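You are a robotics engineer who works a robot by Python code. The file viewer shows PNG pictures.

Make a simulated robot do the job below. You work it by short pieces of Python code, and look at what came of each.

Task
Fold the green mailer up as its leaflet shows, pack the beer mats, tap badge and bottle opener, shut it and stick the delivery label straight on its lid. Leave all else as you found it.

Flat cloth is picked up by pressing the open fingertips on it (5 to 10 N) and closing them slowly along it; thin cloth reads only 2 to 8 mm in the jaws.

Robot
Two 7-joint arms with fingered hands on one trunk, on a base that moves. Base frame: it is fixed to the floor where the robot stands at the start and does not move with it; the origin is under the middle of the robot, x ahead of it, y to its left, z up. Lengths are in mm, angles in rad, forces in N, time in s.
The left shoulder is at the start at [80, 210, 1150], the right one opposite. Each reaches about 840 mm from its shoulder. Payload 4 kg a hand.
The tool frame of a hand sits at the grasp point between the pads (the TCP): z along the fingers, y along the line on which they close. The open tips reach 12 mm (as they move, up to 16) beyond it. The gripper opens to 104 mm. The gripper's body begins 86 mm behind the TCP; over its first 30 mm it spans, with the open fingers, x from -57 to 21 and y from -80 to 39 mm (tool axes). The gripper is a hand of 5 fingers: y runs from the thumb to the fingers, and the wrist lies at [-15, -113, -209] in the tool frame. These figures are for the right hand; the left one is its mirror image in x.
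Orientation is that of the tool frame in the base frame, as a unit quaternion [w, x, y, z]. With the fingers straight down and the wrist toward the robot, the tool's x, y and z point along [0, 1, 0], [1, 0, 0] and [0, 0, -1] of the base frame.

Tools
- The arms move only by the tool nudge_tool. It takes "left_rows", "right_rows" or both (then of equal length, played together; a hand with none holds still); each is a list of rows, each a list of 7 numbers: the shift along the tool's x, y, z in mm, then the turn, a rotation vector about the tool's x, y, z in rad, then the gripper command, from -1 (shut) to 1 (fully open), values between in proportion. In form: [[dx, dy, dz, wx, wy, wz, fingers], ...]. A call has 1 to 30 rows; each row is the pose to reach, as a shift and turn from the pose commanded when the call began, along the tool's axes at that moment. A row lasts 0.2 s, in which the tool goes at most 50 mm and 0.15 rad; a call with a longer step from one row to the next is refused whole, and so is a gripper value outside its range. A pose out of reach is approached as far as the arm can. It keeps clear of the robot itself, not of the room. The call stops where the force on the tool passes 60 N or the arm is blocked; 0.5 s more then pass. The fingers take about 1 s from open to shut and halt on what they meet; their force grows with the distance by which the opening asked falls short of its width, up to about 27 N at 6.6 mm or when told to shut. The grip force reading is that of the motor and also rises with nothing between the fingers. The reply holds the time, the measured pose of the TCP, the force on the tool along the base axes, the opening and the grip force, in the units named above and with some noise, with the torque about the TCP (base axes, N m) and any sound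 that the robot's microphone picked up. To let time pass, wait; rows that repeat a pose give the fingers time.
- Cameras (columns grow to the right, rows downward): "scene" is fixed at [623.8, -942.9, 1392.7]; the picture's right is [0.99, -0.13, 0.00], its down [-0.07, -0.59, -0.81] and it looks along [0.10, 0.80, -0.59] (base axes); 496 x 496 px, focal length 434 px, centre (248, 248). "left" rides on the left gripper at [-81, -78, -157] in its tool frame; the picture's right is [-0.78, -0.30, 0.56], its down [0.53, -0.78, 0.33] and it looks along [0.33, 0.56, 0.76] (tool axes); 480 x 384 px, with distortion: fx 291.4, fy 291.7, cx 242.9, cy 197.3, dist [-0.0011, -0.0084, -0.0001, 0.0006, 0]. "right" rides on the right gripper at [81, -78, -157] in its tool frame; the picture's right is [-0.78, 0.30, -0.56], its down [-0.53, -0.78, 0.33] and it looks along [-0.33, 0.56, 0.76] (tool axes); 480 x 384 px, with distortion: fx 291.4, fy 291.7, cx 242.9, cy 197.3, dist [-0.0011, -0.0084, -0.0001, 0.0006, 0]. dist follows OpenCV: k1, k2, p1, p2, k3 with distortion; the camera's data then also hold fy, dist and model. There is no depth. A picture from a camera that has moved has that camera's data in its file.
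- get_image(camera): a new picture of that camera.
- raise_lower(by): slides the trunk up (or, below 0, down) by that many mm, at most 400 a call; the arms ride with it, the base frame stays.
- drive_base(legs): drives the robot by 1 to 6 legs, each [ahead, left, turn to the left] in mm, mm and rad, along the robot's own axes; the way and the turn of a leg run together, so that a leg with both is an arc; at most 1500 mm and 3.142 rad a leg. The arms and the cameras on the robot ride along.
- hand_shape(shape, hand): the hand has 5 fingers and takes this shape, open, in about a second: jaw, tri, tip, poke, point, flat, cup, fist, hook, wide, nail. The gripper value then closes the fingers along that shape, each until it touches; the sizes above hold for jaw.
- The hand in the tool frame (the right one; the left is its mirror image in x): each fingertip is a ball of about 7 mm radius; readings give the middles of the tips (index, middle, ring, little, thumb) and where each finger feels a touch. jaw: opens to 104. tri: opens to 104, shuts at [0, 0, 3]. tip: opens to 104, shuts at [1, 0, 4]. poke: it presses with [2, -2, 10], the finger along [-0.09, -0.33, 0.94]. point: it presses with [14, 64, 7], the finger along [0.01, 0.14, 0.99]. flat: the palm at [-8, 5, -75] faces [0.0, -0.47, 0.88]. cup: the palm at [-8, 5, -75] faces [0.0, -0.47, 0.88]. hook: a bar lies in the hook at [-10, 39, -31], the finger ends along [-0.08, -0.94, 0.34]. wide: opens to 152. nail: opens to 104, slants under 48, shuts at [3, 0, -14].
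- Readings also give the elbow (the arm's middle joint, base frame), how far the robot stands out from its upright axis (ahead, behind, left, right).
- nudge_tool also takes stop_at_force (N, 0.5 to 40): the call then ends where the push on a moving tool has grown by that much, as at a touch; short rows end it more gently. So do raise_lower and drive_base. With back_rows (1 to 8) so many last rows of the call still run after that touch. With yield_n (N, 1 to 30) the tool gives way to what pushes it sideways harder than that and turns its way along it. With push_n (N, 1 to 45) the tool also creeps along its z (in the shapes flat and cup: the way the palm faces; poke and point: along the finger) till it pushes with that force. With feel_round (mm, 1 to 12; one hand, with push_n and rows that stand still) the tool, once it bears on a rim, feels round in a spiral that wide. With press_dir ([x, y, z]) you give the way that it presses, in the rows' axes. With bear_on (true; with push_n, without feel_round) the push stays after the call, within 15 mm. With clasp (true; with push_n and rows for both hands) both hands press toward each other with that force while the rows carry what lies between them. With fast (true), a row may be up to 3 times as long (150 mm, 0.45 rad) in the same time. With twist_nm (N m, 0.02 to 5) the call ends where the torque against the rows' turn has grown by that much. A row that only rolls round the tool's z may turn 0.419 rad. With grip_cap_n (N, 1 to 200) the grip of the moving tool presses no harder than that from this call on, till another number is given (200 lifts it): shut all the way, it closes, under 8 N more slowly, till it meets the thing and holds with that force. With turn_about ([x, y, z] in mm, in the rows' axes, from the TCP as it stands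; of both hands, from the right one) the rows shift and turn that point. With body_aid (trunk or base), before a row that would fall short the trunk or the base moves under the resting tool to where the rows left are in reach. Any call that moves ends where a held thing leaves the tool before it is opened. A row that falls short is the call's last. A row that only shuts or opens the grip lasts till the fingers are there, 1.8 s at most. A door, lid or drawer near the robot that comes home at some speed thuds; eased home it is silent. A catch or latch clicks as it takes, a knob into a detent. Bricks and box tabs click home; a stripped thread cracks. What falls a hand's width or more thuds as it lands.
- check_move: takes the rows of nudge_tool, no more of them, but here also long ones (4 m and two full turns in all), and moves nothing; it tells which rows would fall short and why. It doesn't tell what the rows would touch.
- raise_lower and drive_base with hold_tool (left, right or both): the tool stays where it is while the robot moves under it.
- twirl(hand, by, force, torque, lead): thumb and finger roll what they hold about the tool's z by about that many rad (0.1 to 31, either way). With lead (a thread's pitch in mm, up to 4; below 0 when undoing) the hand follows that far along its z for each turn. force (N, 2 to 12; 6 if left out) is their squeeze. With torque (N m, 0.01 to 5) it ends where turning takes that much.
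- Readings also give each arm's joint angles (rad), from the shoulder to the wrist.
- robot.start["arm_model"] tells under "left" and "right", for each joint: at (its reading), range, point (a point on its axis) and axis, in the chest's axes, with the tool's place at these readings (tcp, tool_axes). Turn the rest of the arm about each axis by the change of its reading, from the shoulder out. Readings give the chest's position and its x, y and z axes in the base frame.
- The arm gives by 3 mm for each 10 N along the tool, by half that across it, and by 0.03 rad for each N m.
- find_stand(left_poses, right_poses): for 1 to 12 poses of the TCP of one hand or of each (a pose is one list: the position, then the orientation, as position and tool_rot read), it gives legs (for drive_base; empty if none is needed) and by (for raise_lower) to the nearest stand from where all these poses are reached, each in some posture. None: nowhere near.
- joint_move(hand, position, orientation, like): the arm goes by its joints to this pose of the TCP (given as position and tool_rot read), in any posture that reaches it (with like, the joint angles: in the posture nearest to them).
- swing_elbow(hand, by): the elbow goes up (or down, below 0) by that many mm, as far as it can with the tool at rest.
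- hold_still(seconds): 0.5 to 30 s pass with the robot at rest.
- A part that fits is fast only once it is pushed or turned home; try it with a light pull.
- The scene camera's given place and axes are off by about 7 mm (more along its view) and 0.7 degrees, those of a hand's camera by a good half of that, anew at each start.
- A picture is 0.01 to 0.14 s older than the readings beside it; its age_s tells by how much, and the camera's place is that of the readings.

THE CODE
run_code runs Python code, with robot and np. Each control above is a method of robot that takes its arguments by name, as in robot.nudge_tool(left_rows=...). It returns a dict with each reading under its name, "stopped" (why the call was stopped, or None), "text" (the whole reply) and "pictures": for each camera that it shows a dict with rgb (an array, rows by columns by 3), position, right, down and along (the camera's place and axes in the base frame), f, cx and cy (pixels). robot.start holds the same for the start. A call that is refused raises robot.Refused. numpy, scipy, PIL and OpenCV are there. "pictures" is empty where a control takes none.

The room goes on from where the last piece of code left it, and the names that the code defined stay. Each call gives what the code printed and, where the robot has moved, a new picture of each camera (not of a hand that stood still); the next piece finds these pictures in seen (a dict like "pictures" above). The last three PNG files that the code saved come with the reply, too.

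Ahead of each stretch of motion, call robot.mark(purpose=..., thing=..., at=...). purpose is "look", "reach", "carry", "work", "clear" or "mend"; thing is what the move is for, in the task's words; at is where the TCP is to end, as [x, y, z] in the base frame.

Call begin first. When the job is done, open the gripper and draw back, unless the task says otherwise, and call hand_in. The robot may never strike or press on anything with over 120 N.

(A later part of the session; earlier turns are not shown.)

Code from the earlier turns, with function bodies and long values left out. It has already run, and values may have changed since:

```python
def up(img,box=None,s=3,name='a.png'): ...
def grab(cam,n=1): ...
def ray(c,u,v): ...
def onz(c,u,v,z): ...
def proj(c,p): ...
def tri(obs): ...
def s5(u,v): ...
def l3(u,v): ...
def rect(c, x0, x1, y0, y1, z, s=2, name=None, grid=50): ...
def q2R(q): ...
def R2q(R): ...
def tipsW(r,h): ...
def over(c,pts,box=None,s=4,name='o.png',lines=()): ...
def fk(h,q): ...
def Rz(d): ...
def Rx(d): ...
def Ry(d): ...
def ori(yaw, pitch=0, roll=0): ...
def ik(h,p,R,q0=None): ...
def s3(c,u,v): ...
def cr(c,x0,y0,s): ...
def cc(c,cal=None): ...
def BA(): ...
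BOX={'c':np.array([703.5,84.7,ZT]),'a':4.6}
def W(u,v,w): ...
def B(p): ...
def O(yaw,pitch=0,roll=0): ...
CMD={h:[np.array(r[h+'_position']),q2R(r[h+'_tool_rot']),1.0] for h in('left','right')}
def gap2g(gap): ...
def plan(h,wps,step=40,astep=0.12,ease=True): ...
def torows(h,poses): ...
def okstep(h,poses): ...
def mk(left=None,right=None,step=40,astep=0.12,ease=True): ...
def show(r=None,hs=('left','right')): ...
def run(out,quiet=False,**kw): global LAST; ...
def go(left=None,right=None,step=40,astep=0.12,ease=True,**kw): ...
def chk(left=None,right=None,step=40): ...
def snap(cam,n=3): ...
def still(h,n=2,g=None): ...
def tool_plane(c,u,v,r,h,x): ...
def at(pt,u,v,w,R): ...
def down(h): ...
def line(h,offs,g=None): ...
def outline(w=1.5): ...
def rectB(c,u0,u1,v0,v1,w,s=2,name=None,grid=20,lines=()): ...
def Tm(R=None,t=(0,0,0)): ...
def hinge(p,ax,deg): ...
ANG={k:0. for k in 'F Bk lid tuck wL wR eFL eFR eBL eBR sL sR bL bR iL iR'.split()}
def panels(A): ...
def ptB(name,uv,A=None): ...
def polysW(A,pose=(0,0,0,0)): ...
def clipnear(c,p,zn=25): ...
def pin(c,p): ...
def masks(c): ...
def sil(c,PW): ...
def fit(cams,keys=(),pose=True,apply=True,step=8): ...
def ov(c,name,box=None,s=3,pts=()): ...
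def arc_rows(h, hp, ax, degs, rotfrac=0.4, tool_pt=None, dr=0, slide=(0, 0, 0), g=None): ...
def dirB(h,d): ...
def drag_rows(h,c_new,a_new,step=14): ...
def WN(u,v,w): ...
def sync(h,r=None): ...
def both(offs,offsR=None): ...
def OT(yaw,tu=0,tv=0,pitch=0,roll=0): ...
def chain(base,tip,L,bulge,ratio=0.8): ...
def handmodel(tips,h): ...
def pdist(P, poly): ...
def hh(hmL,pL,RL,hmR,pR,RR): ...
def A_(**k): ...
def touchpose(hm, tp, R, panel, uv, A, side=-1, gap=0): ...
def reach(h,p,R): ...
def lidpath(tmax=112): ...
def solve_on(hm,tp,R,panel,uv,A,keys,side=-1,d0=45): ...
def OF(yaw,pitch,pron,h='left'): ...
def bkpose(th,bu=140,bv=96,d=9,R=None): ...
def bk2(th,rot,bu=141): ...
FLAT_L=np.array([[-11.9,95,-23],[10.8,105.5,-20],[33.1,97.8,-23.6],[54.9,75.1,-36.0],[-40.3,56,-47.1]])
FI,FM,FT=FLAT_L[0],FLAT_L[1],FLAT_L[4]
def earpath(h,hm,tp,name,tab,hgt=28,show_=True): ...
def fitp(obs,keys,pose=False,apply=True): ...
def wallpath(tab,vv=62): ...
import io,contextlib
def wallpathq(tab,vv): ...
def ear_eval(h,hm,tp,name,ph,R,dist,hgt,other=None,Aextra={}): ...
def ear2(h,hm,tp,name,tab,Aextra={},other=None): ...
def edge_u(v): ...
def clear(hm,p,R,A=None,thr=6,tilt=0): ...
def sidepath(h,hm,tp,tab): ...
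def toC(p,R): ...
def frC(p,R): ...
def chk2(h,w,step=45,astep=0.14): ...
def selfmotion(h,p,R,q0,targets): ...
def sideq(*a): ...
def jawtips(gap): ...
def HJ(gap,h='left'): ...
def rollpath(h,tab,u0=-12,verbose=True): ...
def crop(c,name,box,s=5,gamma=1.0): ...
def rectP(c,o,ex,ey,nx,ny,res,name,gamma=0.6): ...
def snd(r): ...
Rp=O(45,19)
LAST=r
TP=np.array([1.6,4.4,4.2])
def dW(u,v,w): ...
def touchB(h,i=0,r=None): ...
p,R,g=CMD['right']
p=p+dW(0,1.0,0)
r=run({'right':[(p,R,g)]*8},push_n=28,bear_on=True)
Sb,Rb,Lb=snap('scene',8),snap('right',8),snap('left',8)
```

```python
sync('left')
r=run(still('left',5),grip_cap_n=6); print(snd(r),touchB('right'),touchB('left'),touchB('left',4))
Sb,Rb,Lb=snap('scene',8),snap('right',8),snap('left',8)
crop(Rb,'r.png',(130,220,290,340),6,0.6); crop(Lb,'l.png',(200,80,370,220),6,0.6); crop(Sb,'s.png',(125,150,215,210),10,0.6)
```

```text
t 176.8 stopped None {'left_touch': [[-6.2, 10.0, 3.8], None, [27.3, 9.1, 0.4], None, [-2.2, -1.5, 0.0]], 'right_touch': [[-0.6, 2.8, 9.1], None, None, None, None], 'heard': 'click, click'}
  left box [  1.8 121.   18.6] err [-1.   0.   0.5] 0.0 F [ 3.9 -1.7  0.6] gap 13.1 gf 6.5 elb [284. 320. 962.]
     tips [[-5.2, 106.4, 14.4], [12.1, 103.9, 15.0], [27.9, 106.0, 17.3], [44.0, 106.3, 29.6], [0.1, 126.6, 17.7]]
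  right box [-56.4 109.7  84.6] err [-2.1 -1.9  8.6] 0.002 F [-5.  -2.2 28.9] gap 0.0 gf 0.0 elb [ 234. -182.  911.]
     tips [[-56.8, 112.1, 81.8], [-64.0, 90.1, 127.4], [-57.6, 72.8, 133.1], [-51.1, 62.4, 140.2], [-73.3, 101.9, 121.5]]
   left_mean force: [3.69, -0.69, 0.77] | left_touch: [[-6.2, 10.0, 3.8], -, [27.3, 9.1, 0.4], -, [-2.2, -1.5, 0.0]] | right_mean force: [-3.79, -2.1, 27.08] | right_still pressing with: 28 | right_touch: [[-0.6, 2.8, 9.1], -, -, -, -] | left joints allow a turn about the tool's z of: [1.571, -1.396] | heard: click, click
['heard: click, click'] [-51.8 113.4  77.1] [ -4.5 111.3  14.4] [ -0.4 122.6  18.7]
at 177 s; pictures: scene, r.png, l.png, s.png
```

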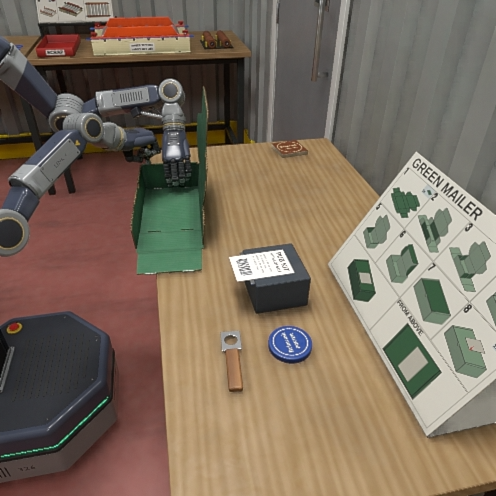

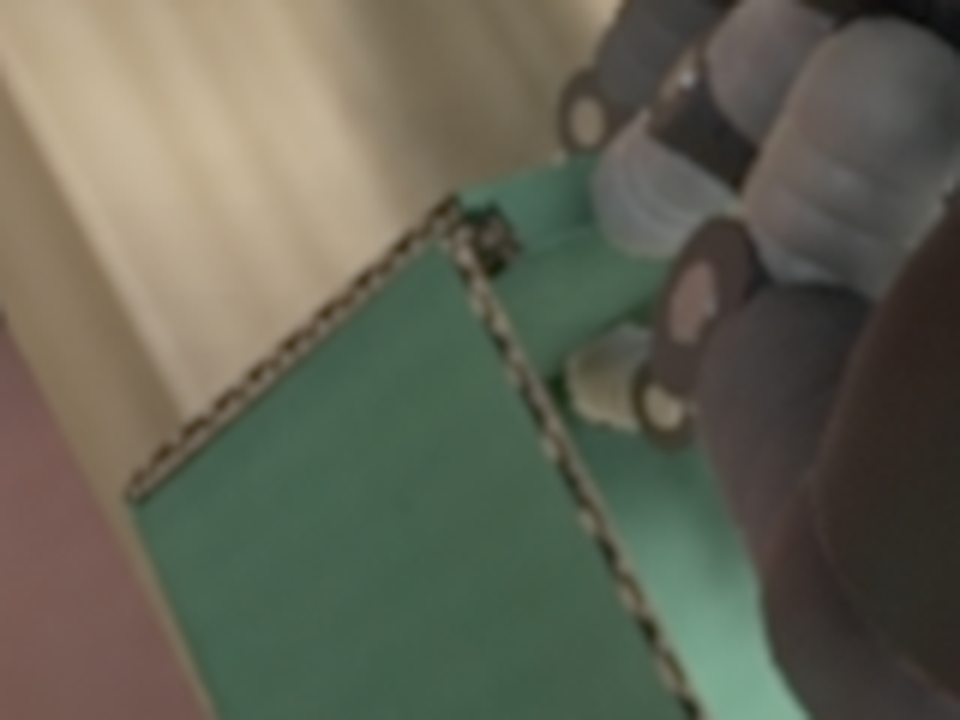

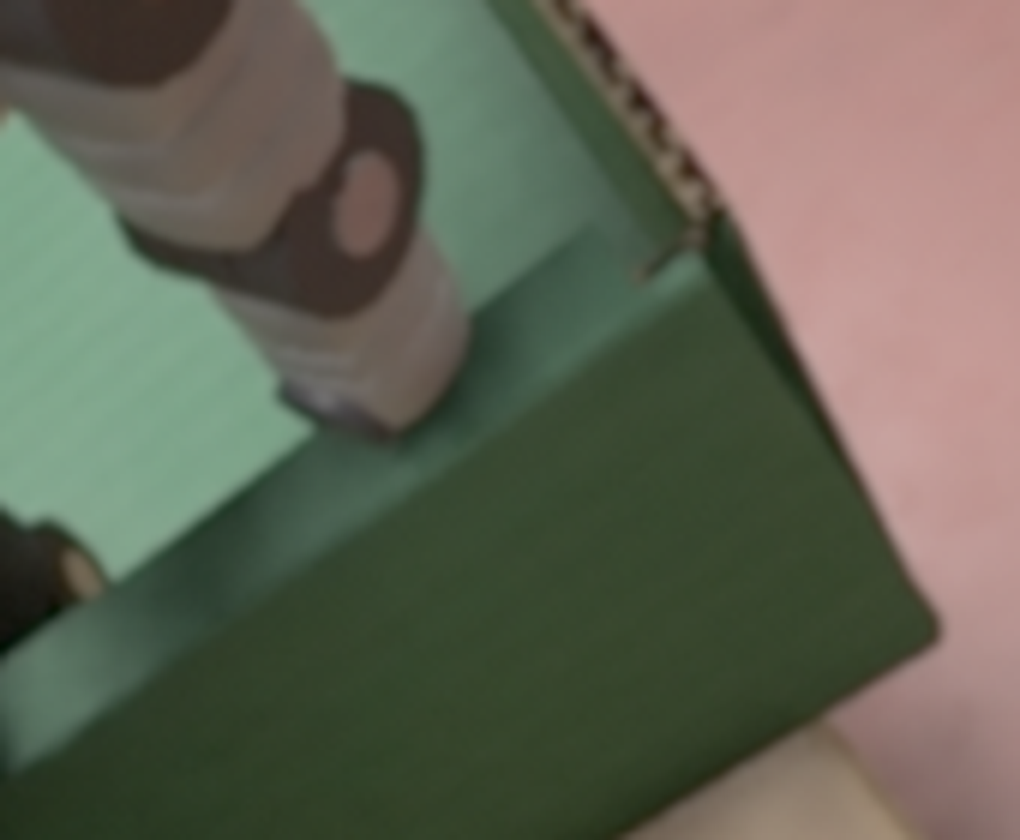

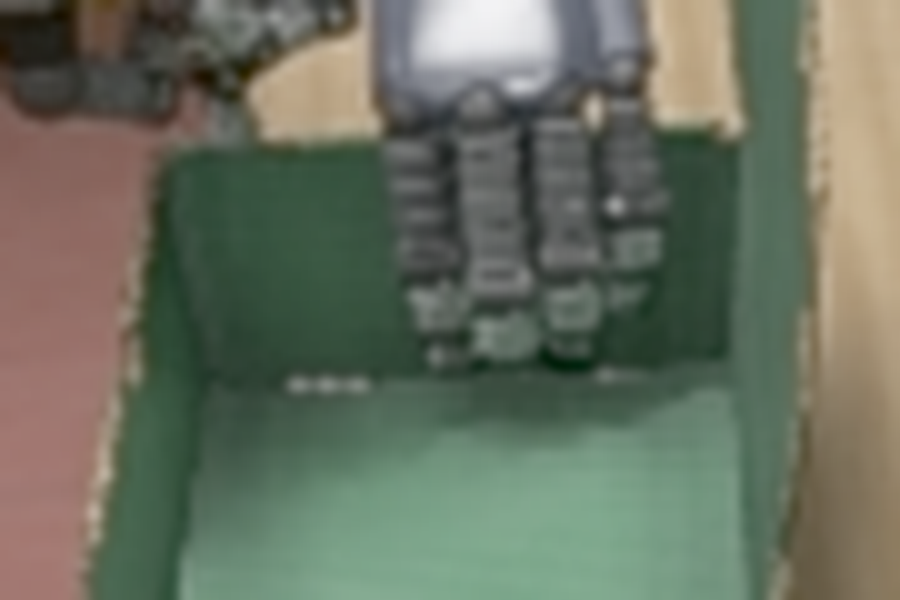

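```python
ANG.update(sL=90,bL=90,iL=90)
fit([Sb,Rb,Lb],['Bk','F'],step=4)
print(BOX)
print(clear(HJ(88),W(-5,38,11),O(-90,0),thr=20))
ov(Sb,'s.png',box=(100,70,260,290),s=4)
```

```text
fit 20619 -> 19665 pose [ 0.   0.3 -0.2] {'Bk': np.float64(83.4), 'F': np.float64(90.4)}
{'c': array([556.08991359,  82.34833426, 782.        ]), 'a': np.float64(-0.3287728855589943)}
{'base': ('middle', -1.1, '+'), 'eBL': ('thumbM', 13.1, '+'), 'eFL': ('thumbB', 6.4, '+'), 'sL': ('thumbB', 5.9, '+'), 'bL': ('thumbB', -0.5, '+'), 'iL': ('thumbB', -2.3, '-'), 'table': ('middle', 1.5)}
at 177 s; pictures: s.png
```

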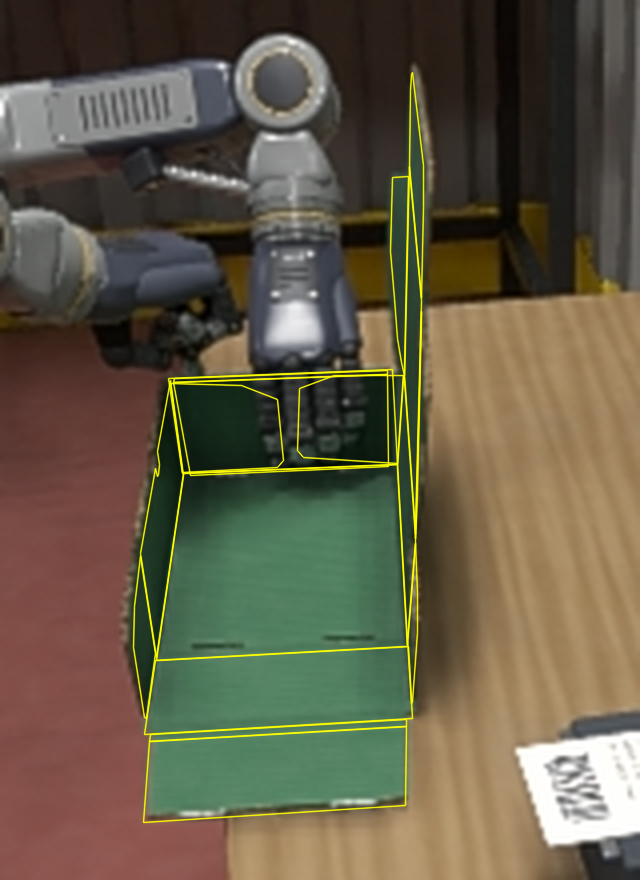

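```python
DISP=[(716,-219),(728,-336),(833,-324),(821,-208)]; LAB=[(683.5,-244),(692,-320.5),(806,-307),(797,-231)]
def clearD(hm,p,R):
    names,C,rad=hm; X=p+C@R.T
    d1=np.hypot(np.maximum(pdist(X[:,:2],DISP),0),np.maximum(X[:,2]-856,0))-rad
    d2=np.hypot(np.maximum(pdist(X[:,:2],LAB),0),X[:,2]-856.5)-rad
    d=np.minimum(d1,d2); i=d.argmin(); return names[i],round(float(d[i]))
MX=np.array([-1,1,1.]); HFR=handmodel(FLAT_L*MX,'right'); FIR=FI*MX; FMR=FM*MX
tabE=[(0,76,10,54),(25,76,10,53),(50,74,8,53),(75,70,6,54),(100,60,4,53),(120,50,2,52),(136,43,0,51)]
pH=W(-5,38,11); RH=O(-90,0)
CMDg=CMD['right'][2]
wE=ear2('right',HFR,FIR,'eBR',[(ph,O(y,pt),d,28) for ph,y,pt,d in tabE],other=(HJ(80),pH,RH))
print([clearD(HFR,p,R) for p,R,g in wE])
```

```text
0 16.0 [  96. -169.   26.] {'eBR': ('indexM', -0.3, '-')} (0, np.float64(0.61)) ('index', 'ringM', 155)
25 9.0 [  66. -167.   29.] {'eBR': ('index', -0.3, '-')} (0, np.float64(0.58)) ('index', 'ringM', 142)
50 9.0 [  46. -156.   32.] {'eBR': ('index', -0.3, '-')} (0, np.float64(0.58)) ('index', 'ringM', 127)
75 9.0 [  31. -138.   34.] {'eBR': ('index', -0.3, '-')} (0, np.float64(0.56)) ('index', 'ringM', 107)
100 11.0 [  26. -117.   34.] {'eBR': ('middle', -0.6, '-')} (0, np.float64(0.6)) ('index', 'ringM', 86)
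120 15.0 [  28. -102.   34.] {'Bk': ('ring', 13.3, '+'), 'eBR': ('middle', -0.9, '-')} (0, np.float64(0.68)) ('index', 'ringM', 72)
136 19.0 [ 31. -92.  33.] {'Bk': ('ring', 10.1, '+'), 'eBR': ('middle', -0.5, '-')} (0, np.float64(0.68)) ('index', 'ringM', 61)
[('palm', 14), ('palm', 38), ('palm', 65), ('palm', 96), ('palm', 129), ('palm', 153), ('littleM', 168)]
at 177 s; pictures: none, as the robot has not moved
```

```python
for yaw in (60,68,76):
  for pt in (-5,5):
    for pr in (-15,0,15):
        R=OF(yaw,pt,pr,'right'); p,d,c=ear_eval('right',HFR,FIR,'eBR',0,R,58,28)
        p1=p+dW(8,0,0); p2=p+dW(6,-32,12)
        print(yaw,pt,pr,d,{k:v[:2] for k,v in c.items() if v[1]<14},clearD(HFR,p1,R),clearD(HFR,p2,R),{k:v[:2] for k,v in clear(HFR,p2,R,thr=10).items()},reach('right',p,R)[:2])
```

```text
60 -5 -15 45.0 {'eBR': ('thumb', -9.2), 'table': ('middle', 8.9)} ('palm', 24) ('littleP', 6) {} (0, np.float64(0.62))
60 -5 0 45.0 {'eBR': ('thumb', -5.8), 'table': ('middle', 13.2)} ('palm', 27) ('littleP', 11) {} (0, np.float64(0.64))
60 -5 15 45.0 {'eBR': ('thumb', -0.3)} ('palm', 37) ('littleP', 24) {} (0, np.float64(0.7))
60 5 -15 45.0 {'eBR': ('thumb', -5.9), 'table': ('ring', 8.3)} ('palm', 13) ('palm', -5) {} (0, np.float64(0.67))
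60 5 0 45.0 {'eBR': ('thumb', -1.9)} ('palm', 19) ('littleP', 4) {} (0, np.float64(0.69))
60 5 15 23.0 {'eBR': ('indexM', -0.5)} ('palm', 38) ('palm', 26) {} (0, np.float64(0.75))
68 -5 -15 45.0 {'eBR': ('thumb', -4.9), 'table': ('middle', 8.9)} ('palm', 14) ('littleP', 0) {} (0, np.float64(0.59))
68 -5 0 45.0 {'eBR': ('thumb', -0.2), 'table': ('middle', 13.2)} ('palm', 23) ('littleP', 12) {} (0, np.float64(0.64))
68 -5 15 20.0 {'eBR': ('indexM', -0.8)} ('palm', 45) ('littleP', 34) {} (0, np.float64(0.68))
68 5 -15 45.0 {'eBR': ('thumb', -0.6), 'table': ('ring', 8.3)} ('palm', 5) ('palm', -7) {} (0, np.float64(0.63))
68 5 0 18.0 {'eBR': ('indexM', -0.1)} ('palm', 24) ('palm', 11) {} (0, np.float64(0.63))
68 5 15 19.0 {'eBR': ('indexM', -0.4)} ('palm', 34) ('palm', 24) {} (0, np.float64(0.7))
76 -5 -15 42.0 {'eBR': ('thumb', -0.0), 'table': ('middle', 9.3)} ('palm', 13) ('littleP', 1) {} (0, np.float64(0.56))
76 -5 0 16.0 {'eBR': ('indexM', -0.6)} ('palm', 33) ('littleP', 22) {} (0, np.float64(0.6))
76 -5 15 17.0 {'eBR': ('indexM', -0.8)} ('palm', 45) ('littleP', 36) {} (0, np.float64(0.65))
76 5 -15 14.0 {'eBR': ('indexM', -0.7), 'table': ('ring', 11.9)} ('palm', 11) ('palm', -2) {} (0, np.float64(0.55))
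76 5 0 15.0 {'eBR': ('indexM', -0.7)} ('palm', 21) ('palm', 11) {} (0, np.float64(0.6))
76 5 15 16.0 {'eBR': ('indexM', -0.6)} ('palm', 30) ('littleP', 24) {} (0, np.float64(0.66))
at 177 s; pictures: none, as the robot has not moved
```

```python
tabE=[(0,76,-3,15,56),(25,76,1,11,54),(50,74,5,5,53),(75,70,6,0,54),(100,60,4,0,53),(120,50,2,0,52),(137,43,0,0,51)]
def mkE(): 
    return ear2('right',HFR,FIR,'eBR',[(ph,OF(y,pt,pr,'right'),d,28) for ph,y,pt,pr,d in tabE],other=(HJ(80),pH,RH))
wE=mkE(); print([clearD(HFR,p,R) for p,R,g in wE])
R=wE[0][1]
pre=[(at(FIR,40,-215,105,R),R,1.0),(at(FIR,90,-210,52,R),R,1.0),(at(FIR,103,-185,32,R),R,1.0)]
for p,R_,g in pre: print(np.round(B(p)),clear(HFR,p,R_,thr=20),clearD(HFR,p,R_),reach('right',p,R_)[:2])
Rm=O(62,5); pm=pre[0][0]
wRaway=[(at(TP,-56,108,100,Rp),Rp,1.0),(W(-70,20,125),O(52,12),1.0),(W(-40,-180,125),O(66,3),1.0),(pm,R,1.0)]
print(chk2('right',wRaway+pre[1:]+wE))
wLh=[(W(2,116,30),O(-90,0),gap2g(42)),(W(0,115,100),O(-90,0),gap2g(46)),(W(-4,75,112),O(-90,0),gap2g(65)),(W(-5,40,85),RH,gap2g(78)),(W(-5,38,18),RH,gap2g(80))]
print(chk2('left',wLh))
```

```text
0 18.0 [  98. -171.   26.] {'eBR': ('indexM', -0.5, '-')} (0, np.float64(0.64)) ('index', 'ringM', 158)
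25 9.0 [  66. -168.   30.] {'eBR': ('indexM', -0.8, '-')} (0, np.float64(0.56)) ('index', 'ringM', 143)
50 9.0 [  46. -156.   32.] {'eBR': ('index', -0.3, '-')} (0, np.float64(0.59)) ('index', 'ringM', 127)
75 9.0 [  31. -138.   34.] {'eBR': ('index', -0.3, '-')} (0, np.float64(0.56)) ('index', 'ringM', 107)
100 11.0 [  26. -117.   34.] {'eBR': ('middle', -0.6, '-')} (0, np.float64(0.6)) ('index', 'ringM', 86)
120 15.0 [  28. -102.   34.] {'Bk': ('ring', 13.3, '+'), 'eBR': ('middle', -0.9, '-')} (0, np.float64(0.68)) ('index', 'ringM', 72)
137 19.0 [ 32. -91.  33.] {'Bk': ('ring', 9.4, '+'), 'eBR': ('middle', -0.9, '-')} (0, np.float64(0.7)) ('index', 'ringM', 61)
[('palm', 46), ('palm', 57), ('palm', 70), ('palm', 96), ('palm', 129), ('palm', 153), ('littleM', 169)]
[  49. -312.   91.] {} ('little', 97) (0, np.float64(0.38))
[  99. -307.   38.] {'eBR': ('index', 14.2, '-')} ('littleP', 45) (0, np.float64(0.54))
[ 112. -282.   18.] {'eBR': ('indexM', 8.6, '-')} ('palm', 39) (0, np.float64(0.64))
(23, 'every row is in reach')
(9, 'every row is in reach')
at 177 s; pictures: scene
```

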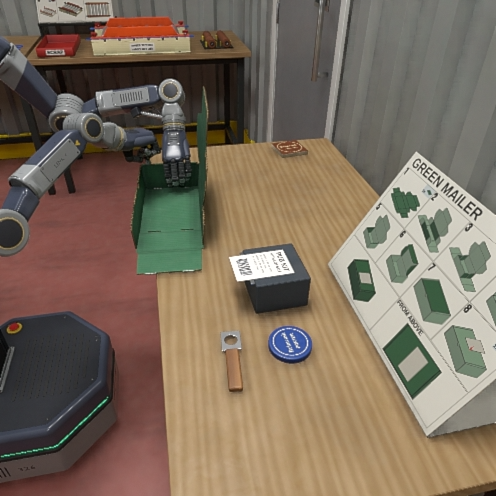

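```python
robot.mark(purpose='reach',thing='green mailer: back right ear (left hand to hold the floor)',at=np.round(pm).tolist())
sync('left'); sync('right')
r=run({'left':[(W(2,119,20),O(-90,0),gap2g(26)),(W(2,117,26),O(-90,0),gap2g(40))]},grip_cap_n=200); print(snd(r)); assert not r['stopped']
r=go(left=wLh[1:],right=wRaway,step=36); print(snd(r)); assert not r['stopped']
r=robot.hand_shape(shape='flat',hand='right'); LAST=r; CMD['right'][2]=1.0; sync('right'); sync('left')
Sb,Rb,Lb=snap('scene',6),snap('right',6),snap('left',6)
fit([Sb,Rb,Lb],['Bk','F','sL'],step=4)
ov(Rb,'r.png',s=2); ov(Lb,'l.png',s=2); crop(Sb,'s.png',(125,140,215,230),9,0.6); show()
```

```text
t 178.4 stopped None {'right_touch': [[-0.4, 4.0, 10.5], None, None, None, None]}
  left box [  1.7 118.1  26.8] err [-0.3  1.1  0.8] 0.005 F [-0.1  0.1  0.1] gap 40.1 gf 0.1 elb [284. 320. 962.]
     tips [[-4.5, 91.5, 22.0], [13.2, 91.0, 22.4], [27.7, 90.5, 26.0], [43.6, 89.0, 38.5], [2.3, 145.5, 23.7]]
  right box [-57.7 109.6  84.6] err [-2.9 -1.   8.4] 0.004 F [-6.5 -2.5 26.8] gap 0.0 gf 0.1 elb [ 234. -182.  911.]
     tips [[-57.6, 112.7, 81.6], [-65.3, 89.9, 127.3], [-58.7, 72.7, 133.0], [-52.2, 62.2, 140.1], [-74.6, 101.6, 121.4]]
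   right_still pressing with: 28 | right_touch: [[-0.4, 4.0, 10.5], -, -, -, -] | left joints allow a turn about the tool's z of: [1.571, -1.571]
[]
t 182.7 stopped None {}
  left box [-6.4 37.1 18.3] err [-1.4 -0.9  0.3] 0.005 F [ 0.1 -0.2 -0.2] gap 81.2 gf 0.0 elb [276. 290. 949.]
     tips [[-12.0, -10.3, 13.9], [4.5, -9.4, 14.1], [21.8, -9.6, 17.4], [34.9, -7.9, 30.9], [-6.3, 84.9, 15.0]]
  right box [  45.4 -313.1   87.5] err [-3.1 -1.  -3.7] 0.03 F [-0.   0.3 -0.1] gap 0.0 gf 0.1 elb [ 294. -309.  973.]
     tips [[42.5, -314.4, 84.7], [46.2, -311.7, 135.1], [61.0, -317.0, 146.2], [71.6, -317.2, 155.7], [32.4, -311.8, 126.7]]
   left joints allow a turn about the tool's z of: [1.745, -4.189] | right joints allow a turn about the tool's z of: [4.887, -1.92]
[]
fit 23545 -> 20550 pose [ 5.3  0.9 -0.6] {'Bk': np.float64(84.3), 'F': np.float64(85.8), 'sL': np.float64(90.8)}
t 183.6 stopped None {}
  left box [-12.   35.7  18.8] err [0. 0. 0.] 0.0 F [-0.1  0.3  0. ] gap 81.2 gf 0.1 elb [278. 287. 949.]
     tips [[-17.1, -11.8, 14.4], [-0.6, -10.8, 14.6], [16.7, -10.7, 17.9], [29.8, -8.9, 31.4], [-12.4, 83.5, 15.5]]
  right box [  43.6 -313.4   87.4] err [0. 0. 0.] 0.0 F [0.5 0.7 0.6] gap 0.0 gf 0.0 elb [ 294. -309.  973.]
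     tips [[37.0, -218.9, 96.8], [59.9, -212.9, 93.1], [78.4, -225.2, 100.1], [98.9, -249.3, 117.8], [-2.1, -252.9, 121.0]]
at 184 s; pictures: scene, right, left, r.png, l.png, s.png
```

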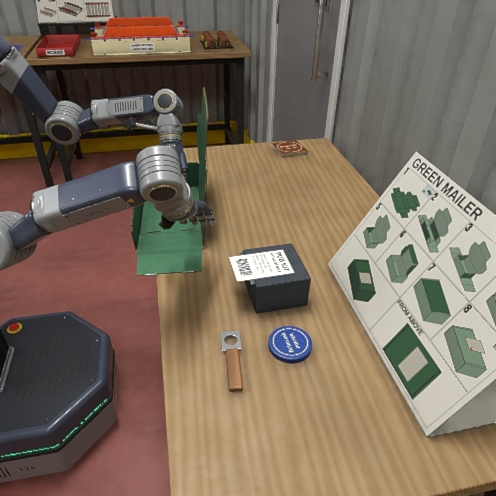

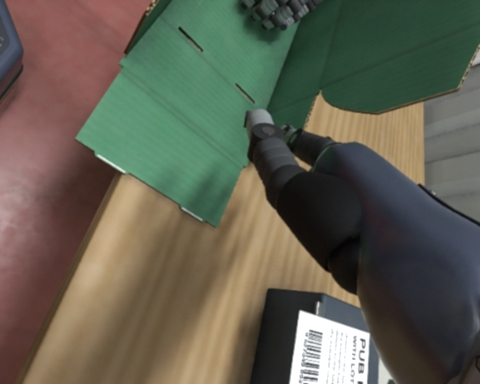

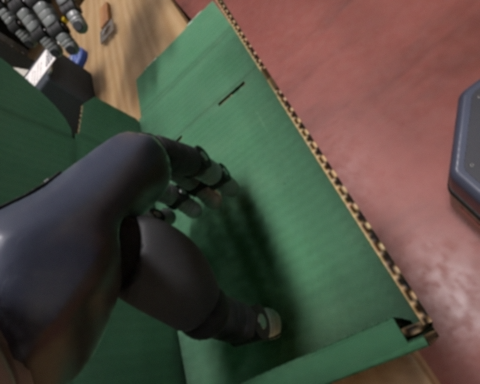

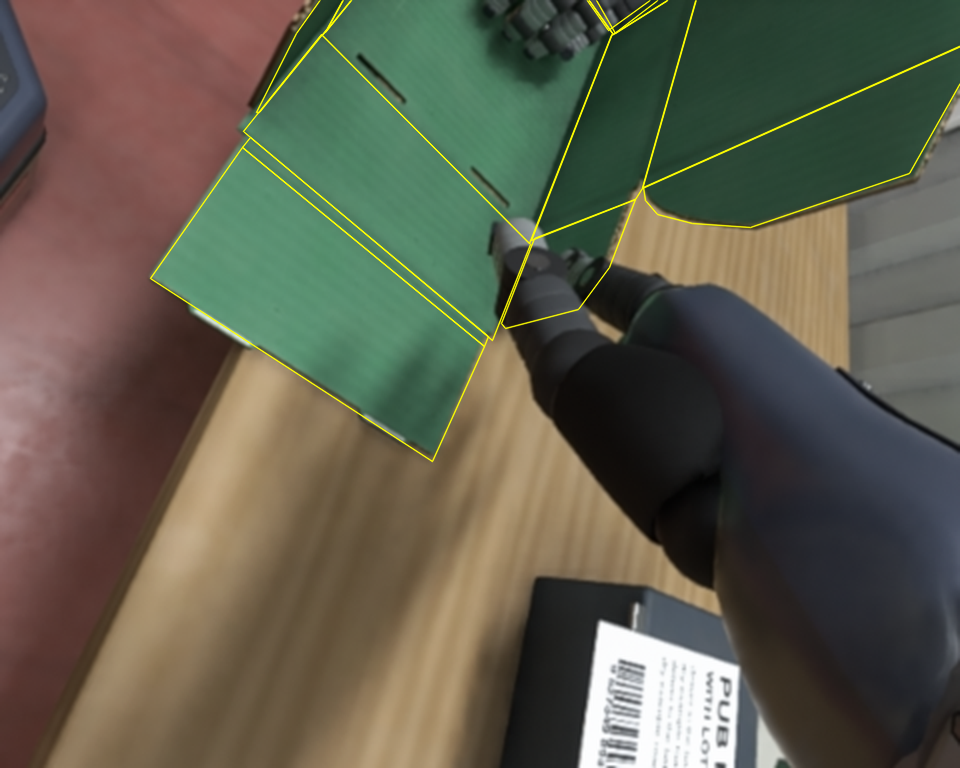

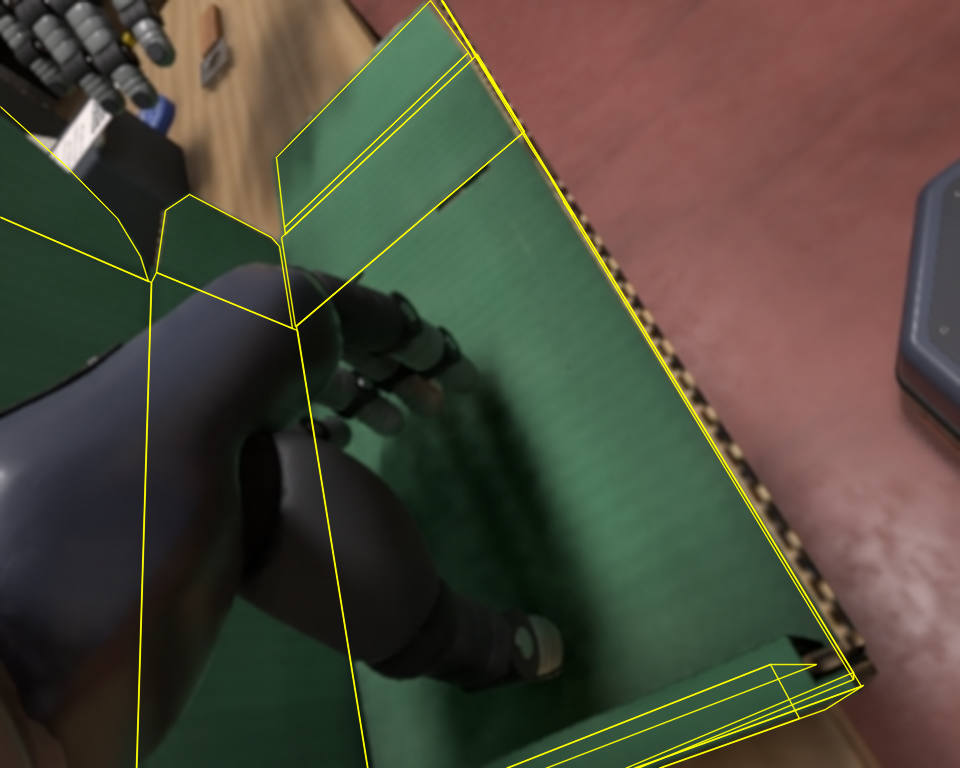

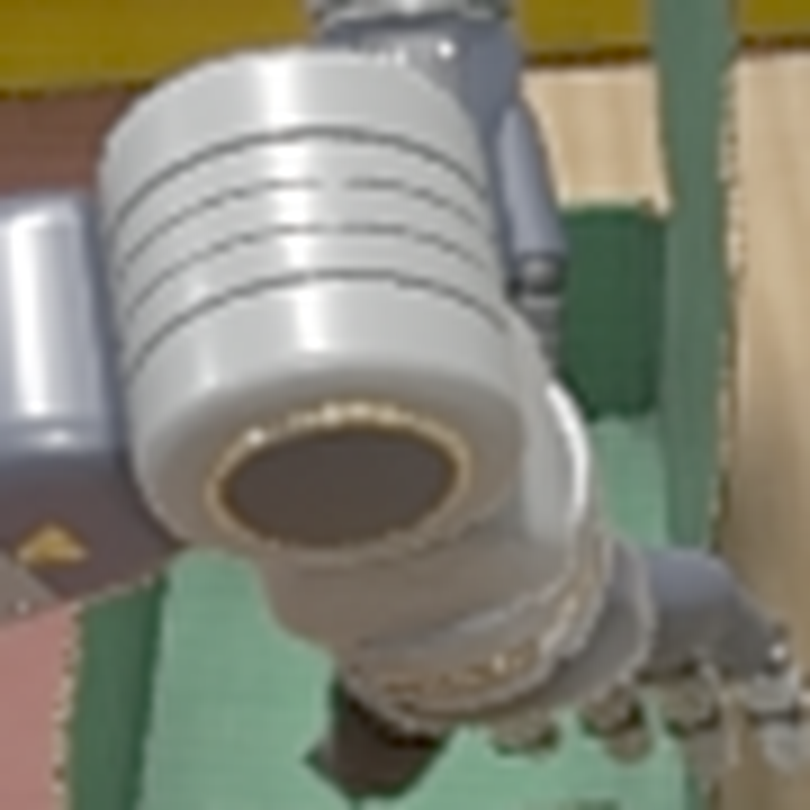

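```python
ANG['sL']=90; RH=O(-90,0); pH=W(-7,38,14)
robot.mark(purpose='work',thing='green mailer: hold the floor',at=np.round(W(-7,38,12)).tolist())
r=run({'left':[(W(-9,37,15.5),RH,gap2g(80)),(W(-7,38,12.5),RH,gap2g(80))]+[(W(-7,38,12),RH,gap2g(80))]*5},push_n=27,bear_on=True); print(snd(r)); assert not r['stopped']
with contextlib.redirect_stdout(io.StringIO()): wE=mkE()
R=wE[0][1]; pre=[(at(FIR,90,-210,54,R),R,1.0),(at(FIR,104,-186,32,R),R,1.0,20)]
for p,R_,g in pre+wE[:1]: print(clear(HFR,p,R_,thr=20),clearD(HFR,p,R_))
robot.mark(purpose='work',thing='green mailer: back right ear',at=np.round(wE[-1][0]).tolist())
r=go(right=pre+[(p,R_,g,14) for p,R_,g in wE[:3]],step=30,astep=0.1); print(snd(r))
ANG['eBR']=50
Sb,Rb,Lb=snap('scene'),snap('right'),snap('left')
fit([Sb,Rb,Lb],['eBR','Bk','F'],step=5)
ov(Rb,'r.png',s=2); ov(Lb,'l.png',s=2)
```

```text
resync left [-0.1 -1.7 -1.3]
t 185.5 stopped None {'left_touch': [None, [7.4, 46.1, 11.0], None, None, [-5.3, -54.9, 10.3]]}
  left box [-7.  36.3 10.7] err [-1.1  0.1  7.9] 0.0 F [-6.9  0.1 26.4] gap 78.5 gf 0.0 elb [279. 292. 952.]
     tips [[-12.4, -11.1, 6.8], [2.7, -11.1, 8.1], [21.4, -10.2, 10.6], [34.4, -8.3, 24.2], [-8.2, 85.0, 7.4]]
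  right box [  43.5 -313.8   89.1] err [-0.1 -0.4  1.7] 0.003 F [ 0.3 -0.1  0.7] gap 0.0 gf 0.0 elb [ 294. -307.  973.]
     tips [[35.5, -219.2, 99.4], [58.4, -207.0, 100.2], [78.5, -215.3, 109.6], [97.2, -238.6, 127.0], [-1.0, -251.4, 123.7]]
   left_mean force: [-6.55, -0.03, 27.24] | left_still pressing with: 27 | left_touch: [-, [7.4, 46.1, 11.0], -, -, [-5.3, -54.9, 10.3]] | right_mean force: [0.03, 0.25, -0.1] | left joints allow a turn about the tool's z of: [1.222, -4.014]
[]
{'eBR': ('index', 14.4, '-')} ('littleP', 44)
Traceback (most recent call last):
  File "code112", line 6, in <module>
    for p,R_,g in pre+wE[:1]: print(clear(HFR,p,R_,thr=20),clearD(HFR,p,R_))
        ^^^^^^
ValueError: too many values to unpack (expected 3)
at 186 s; pictures: scene, left
```

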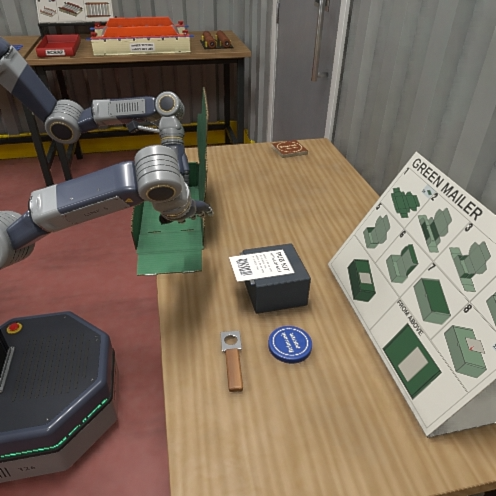

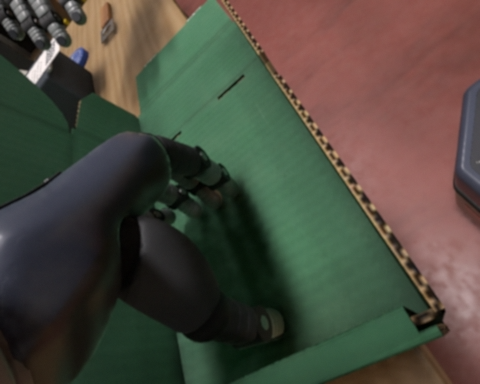

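```python
for w_ in pre+wE[:1]: print(clear(HFR,*w_[:2],thr=20),clearD(HFR,*w_[:2]))
sync('right')
robot.mark(purpose='work',thing='green mailer: back right ear',at=np.round(wE[-1][0]).tolist())
r=go(right=pre+[(p,R_,g,14) for p,R_,g in wE[:3]],step=30,astep=0.1); print(snd(r))
ANG['eBR']=50
Sb,Rb,Lb=snap('scene'),snap('right'),snap('left')
fit([Sb,Rb,Lb],['eBR','Bk','F'],step=5)
ov(Rb,'r.png',s=2); ov(Lb,'l.png',s=2)
```

```text
{'eBR': ('index', 14.4, '-')} ('littleP', 44)
{'eBR': ('indexM', 10.7, '-')} ('palm', 37)
{'eBR': ('indexM', -0.1, '-')} ('palm', 45)
t 189.2 stopped None {'left_touch': [[-10.4, 49.8, 11.4], [9.2, 48.3, 11.1], None, None, [-5.5, -54.0, 10.0]], 'right_touch': [[17.0, 109.8, -35.1], None, None, None, None]}
  left box [-5.  36.3 11.8] err [ 0.9 -0.   9. ] 0.003 F [-3.7 -0.9 25.9] gap 77.2 gf 0.2 elb [281. 289. 951.]
     tips [[-10.9, -10.1, 7.8], [4.8, -11.1, 9.2], [23.5, -10.3, 11.6], [37.5, -9.1, 26.3], [-7.0, 84.0, 8.0]]
  right box [  37.1 -249.3   -1. ] err [-0.6  0.7 -2.2] 0.005 F [ 1.5 -0.6 -1.3] gap 0.0 gf 0.1 elb [ 265. -269.  939.]
     tips [[43.7, -149.7, 43.8], [69.4, -149.8, 27.4], [88.4, -162.6, 33.5], [104.0, -191.1, 44.9], [5.0, -188.6, 47.6]]
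   left_still pressing with: 27 | left_touch: [[-10.4, 49.8, 11.4], [9.2, 48.3, 11.1], -, -, [-5.5, -54.0, 10.0]] | right_touch: [[17.0, 109.8, -35.1], -, -, -, -] | right joints allow a turn about the tool's z of: [4.363, -1.92]
[]
fit 20105 -> 18887 pose [-1.2  0.   0.6] {'eBR': np.float64(53.7), 'Bk': np.float64(84.3), 'F': np.float64(87.0)}
at 189 s; pictures: scene, right, r.png, l.png
```

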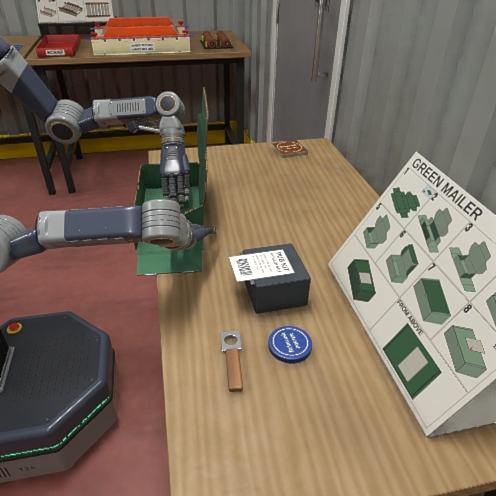

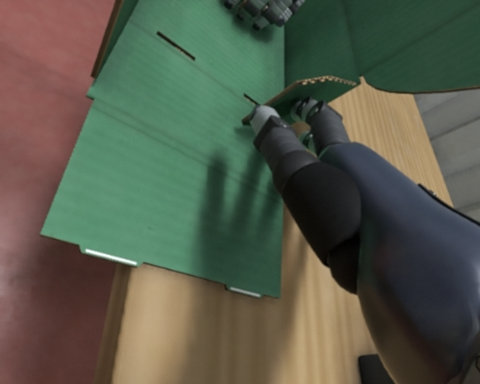

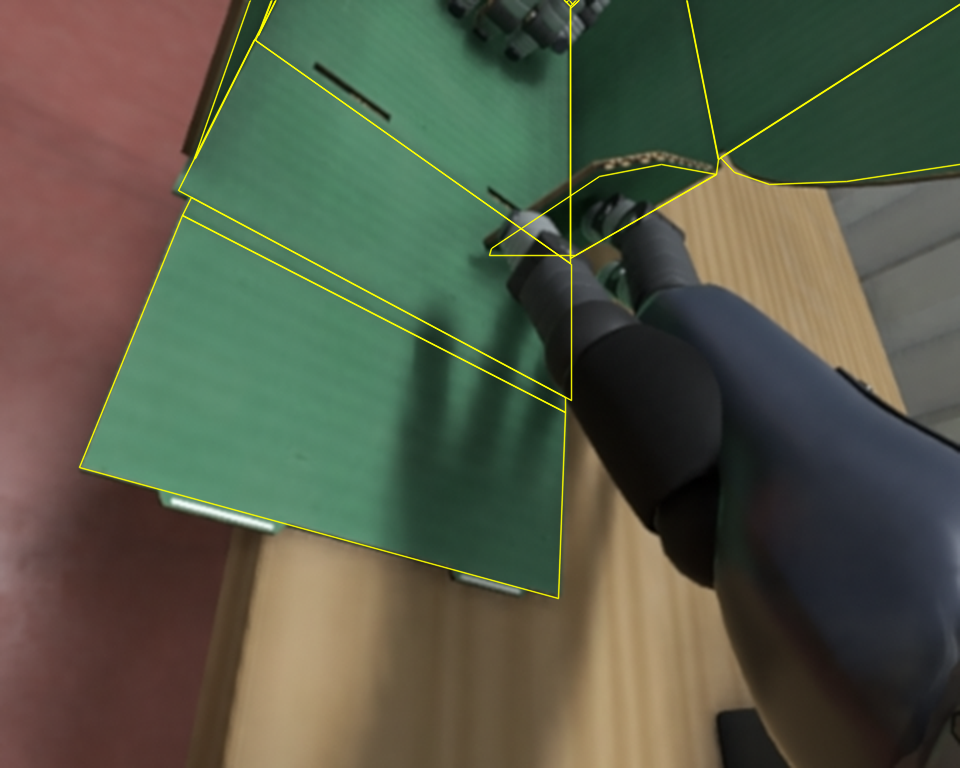

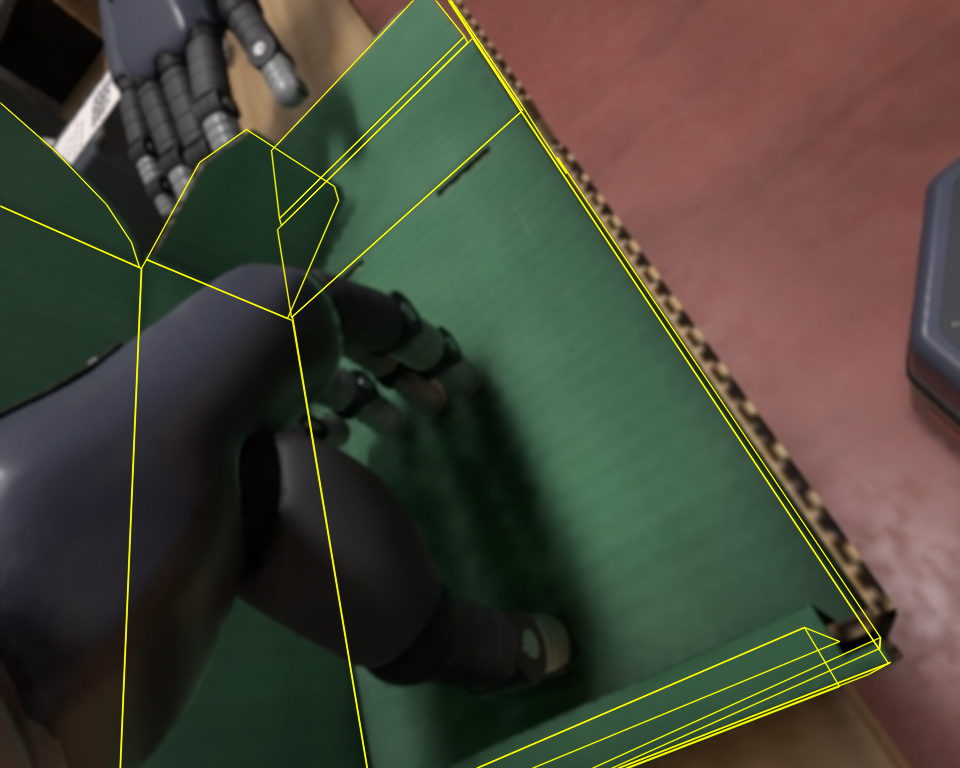

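```python
wE=mkE()
r=go(right=wE[3:],step=14,astep=0.1); print(snd(r))
ANG['eBR']=130
Sb,Rb,Lb=snap('scene'),snap('right'),snap('left')
ov(Rb,'r.png',s=2); ov(Lb,'l.png',s=2)
tabF=[(0,20,-18,-8,50,33),(25,19,-22,-7,52,37),(50,18,-27,-6,54,42),(75,16,-31,-4,55,44),(100,14,-34,-2,55,44),(120,13,-35,0,55,43),(138,12,-35,0,55,42)]
def mkF(tp=FIR): return ear2('right',HFR,tp,'eFR',[(ph,OF(y,pt,pr,'right'),d,hg) for ph,y,pt,pr,d,hg in tabF],Aextra={'eBR':90},other=(HJ(80),np.array(LAST['left_position']),RH))
wF=mkF(); print(); _=mkF(FMR)
```

```text
0 18.0 [  98. -171.   26.] {'eBR': ('indexM', -0.1, '-')} (0, np.float64(0.67)) ('index', 'ringM', 158)
25 9.0 [  65. -168.   29.] {'eBR': ('indexM', -0.6, '-')} (0, np.float64(0.65)) ('index', 'ringM', 143)
50 9.0 [  45. -156.   31.] {'eBR': ('index', -0.3, '-')} (0, np.float64(0.68)) ('index', 'ringM', 127)
75 9.0 [  30. -138.   33.] {'eBR': ('index', -0.3, '-')} (0, np.float64(0.65)) ('index', 'ringM', 107)
100 11.0 [  26. -117.   33.] {'eBR': ('middle', -0.6, '-')} (0, np.float64(0.69)) ('index', 'ringM', 86)
120 15.0 [  27. -102.   33.] {'Bk': ('ring', 13.3, '+'), 'eBR': ('middle', -0.9, '-')} (0, np.float64(0.7)) ('index', 'ringM', 71)
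137 19.0 [ 31. -91.  33.] {'Bk': ('ring', 9.3, '+'), 'eBR': ('middle', -0.9, '-')} (0, np.float64(0.71)) ('index', 'ringM', 60)
t 191.5 stopped None {'left_touch': [[-9.2, 49.9, 11.5], [9.1, 47.2, 10.8], None, None, [-4.8, -54.0, 10.0]], 'right_touch': [None, [-15.8, 113.2, -16.7], None, None, None]}
  left box [-3.5 36.2 11.8] err [ 0.9 -0.1  9. ] 0.003 F [-4.2  0.4 27.7] gap 76.6 gf 0.5 elb [280. 292. 951.]
     tips [[-9.8, -10.1, 7.8], [5.9, -11.3, 9.2], [24.6, -10.6, 11.6], [38.6, -9.6, 26.3], [-5.6, 85.5, 7.9]]
  right box [ -30.9 -166.1    9.8] err [-0.8 -1.5  0.1] 0.005 F [-1.1 -3.6 -1. ] gap 0.0 gf 0.1 elb [ 173. -201.  900.]
     tips [[31.4, -92.1, 35.4], [53.9, -102.9, 27.4], [63.4, -123.2, 34.4], [61.5, -155.7, 46.0], [-18.2, -98.0, 57.4]]
   left_still pressing with: 27 | left_touch: [[-9.2, 49.9, 11.5], [9.1, 47.2, 10.8], -, -, [-4.8, -54.0, 10.0]] | right_touch: [-, [-15.8, 113.2, -16.7], -, -, -] | right joints allow a turn about the tool's z of: [2.094, -2.967]
[]
0 22.0 [-101. -165.   32.] {'eFR': ('middle', -0.7, '-')} (0, np.float64(0.31)) ('index', 'indexM', 157)
25 12.0 [ -68. -168.   38.] {'eFR': ('middle', -0.1, '-')} (0, np.float64(0.15)) ('thumb', 'indexP', 144)
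50 9.0 [ -44. -157.   44.] {'F': ('thumb', 15.1, '+'), 'eFR': ('index', -0.3, '-')} (0, np.float64(0.13)) ('thumb', 'indexP', 122)
75 9.0 [ -29. -138.   47.] {'eFR': ('index', -0.3, '-')} (0, np.float64(0.33)) ('thumb', 'indexP', 98)
100 9.0 [ -24. -115.   47.] {'eFR': ('indexM', -0.6, '-')} (0, np.float64(0.17)) ('thumb', 'indexP', 74)
120 10.0 [-27. -97.  46.] {'eBR': ('middle', 13.9, '-'), 'eFR': ('indexM', -0.2, '-')} (0, np.float64(0.29)) ('thumb', 'indexP', 59)
138 10.0 [-35. -81.  44.] {'eFR': ('indexM', -0.6, '-')} (0, np.float64(0.26)) ('thumb', 'indexP', 52)

0 9.0 [ -88. -165.   32.] {'eFR': ('middle', -0.3, '-')} (0, np.float64(0.28)) ('index', 'indexM', 141)
25 9.0 [ -65. -166.   38.] {'eFR': ('middle', -0.3, '-')} (0, np.float64(0.13)) ('index', 'indexM', 130)
50 16.0 [ -48. -162.   44.] {'F': ('thumb', 11.0, '-'), 'eFR': ('index', -0.9, '-')} (0, np.float64(0.22)) ('thumb', 'indexP', 120)
75 26.0 [ -33. -155.   46.] {'F': ('thumb', 14.5, '+'), 'eFR': ('index', -0.0, '-')} (0, np.float64(0.21)) ('thumb', 'indexP', 104)
100 31.0 [ -20. -136.   47.] {'eFR': ('index', -0.8, '-')} (0, np.float64(0.18)) ('thumb', 'indexP', 81)
120 33.0 [ -15. -117.   46.] {'eBR': ('middle', 15.1, '-'), 'eFR': ('index', -0.3, '-')} (0, np.float64(0.28)) ('thumb', 'indexP', 63)
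138 31.0 [-19. -95.  45.] {'eFR': ('index', -0.8, '-')} (0, np.float64(0.16)) ('index', 'indexM', 46)
at 191 s; pictures: scene, right, r.png, l.png
```

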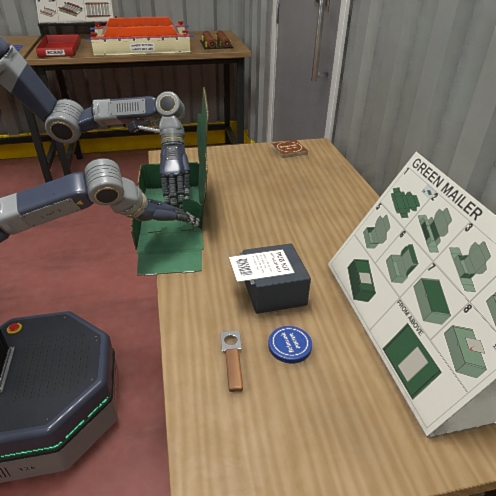

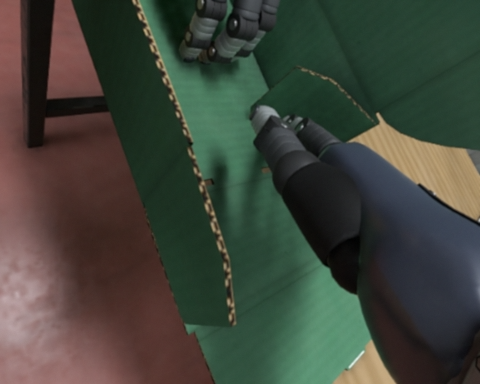

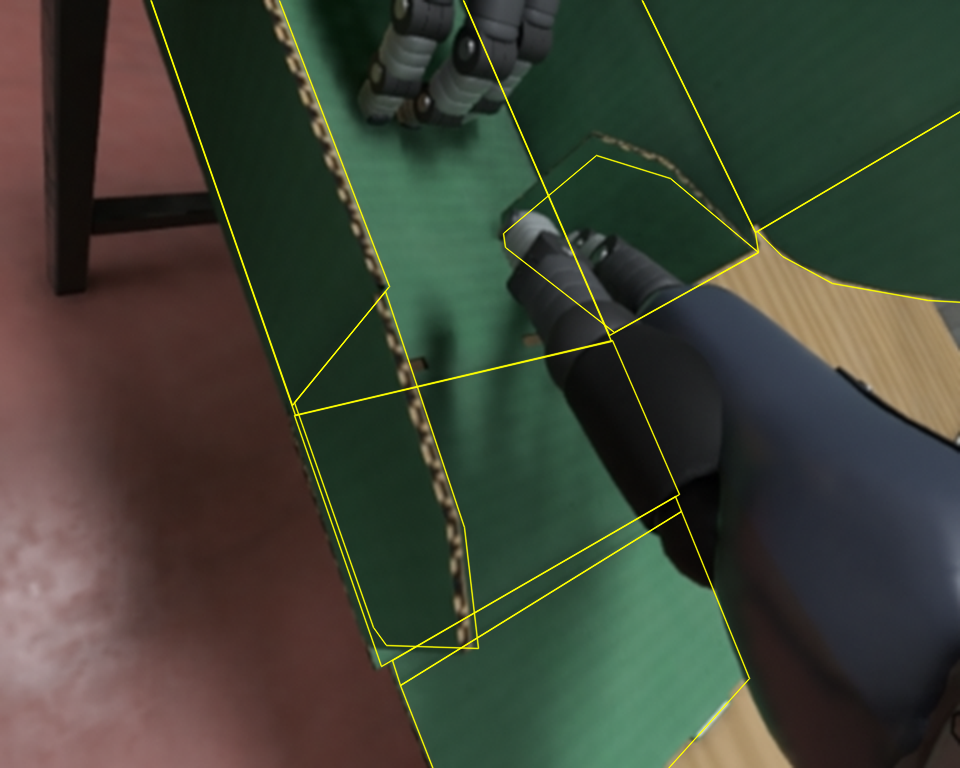

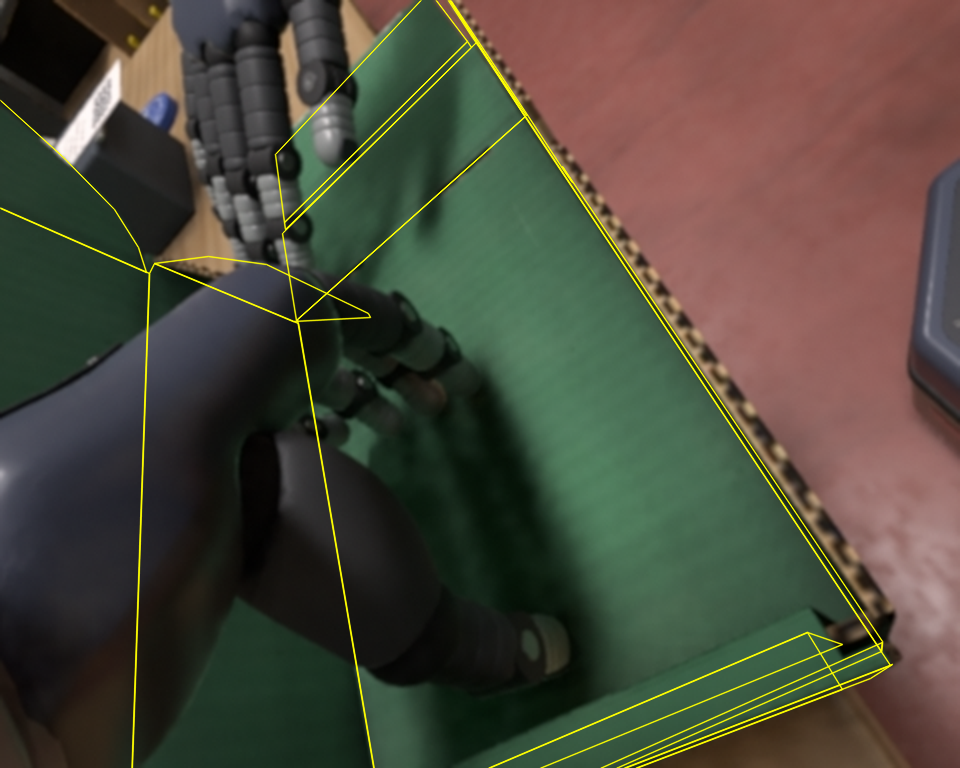

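```python
ANG['F']=85.8; ANG['eBR']=90
with contextlib.redirect_stdout(io.StringIO()): wF=mkF()
def pathclear(h,hm,w,A=None,thr=12,step=25,disp=False):
    o=mk(**{h:w},step=step,astep=0.1)[h]; best={}
    for i,(p,R,g) in enumerate(o):
        c=clear(hm,p,R,A,thr=thr)
        if disp: c['disp']=clearD(hm,p,R)
        for k,v in c.items():
            if k not in best or v[1]<best[k][1]: best[k]=v[:2]+(i,)
    return len(o),best
sync('right')
R1=OF(42,-2,0,'right');R2=OF(35,-8,-3,'right');R3=OF(26,-15,-6,'right');R4=wF[0][1]
hop=[(at(FIR,14,-126,52,R1),R1,1.0,22),(at(FIR,-8,-150,92,R2),R2,1.0),(at(FIR,-75,-168,102,R3),R3,1.0),(at(FIR,-116,-168,72,R4),R4,1.0),(at(FIR,-114,-166,37,R4),R4,1.0,22)]
print(pathclear('right',HFR,hop,A_(eBR=137),thr=14)); print(pathclear('right',HFR,hop,thr=14))
print(chk2('right',hop+wF))
```

```text
(13, {'eBR': ('middle', 10.0, 0), 'eFR': ('middle', 11.6, 12)})
(13, {'eBR': ('middle', -9.0, 0), 'eFR': ('middle', 11.6, 12)})
(13, 'every row is in reach')
at 191 s; pictures: scene
```

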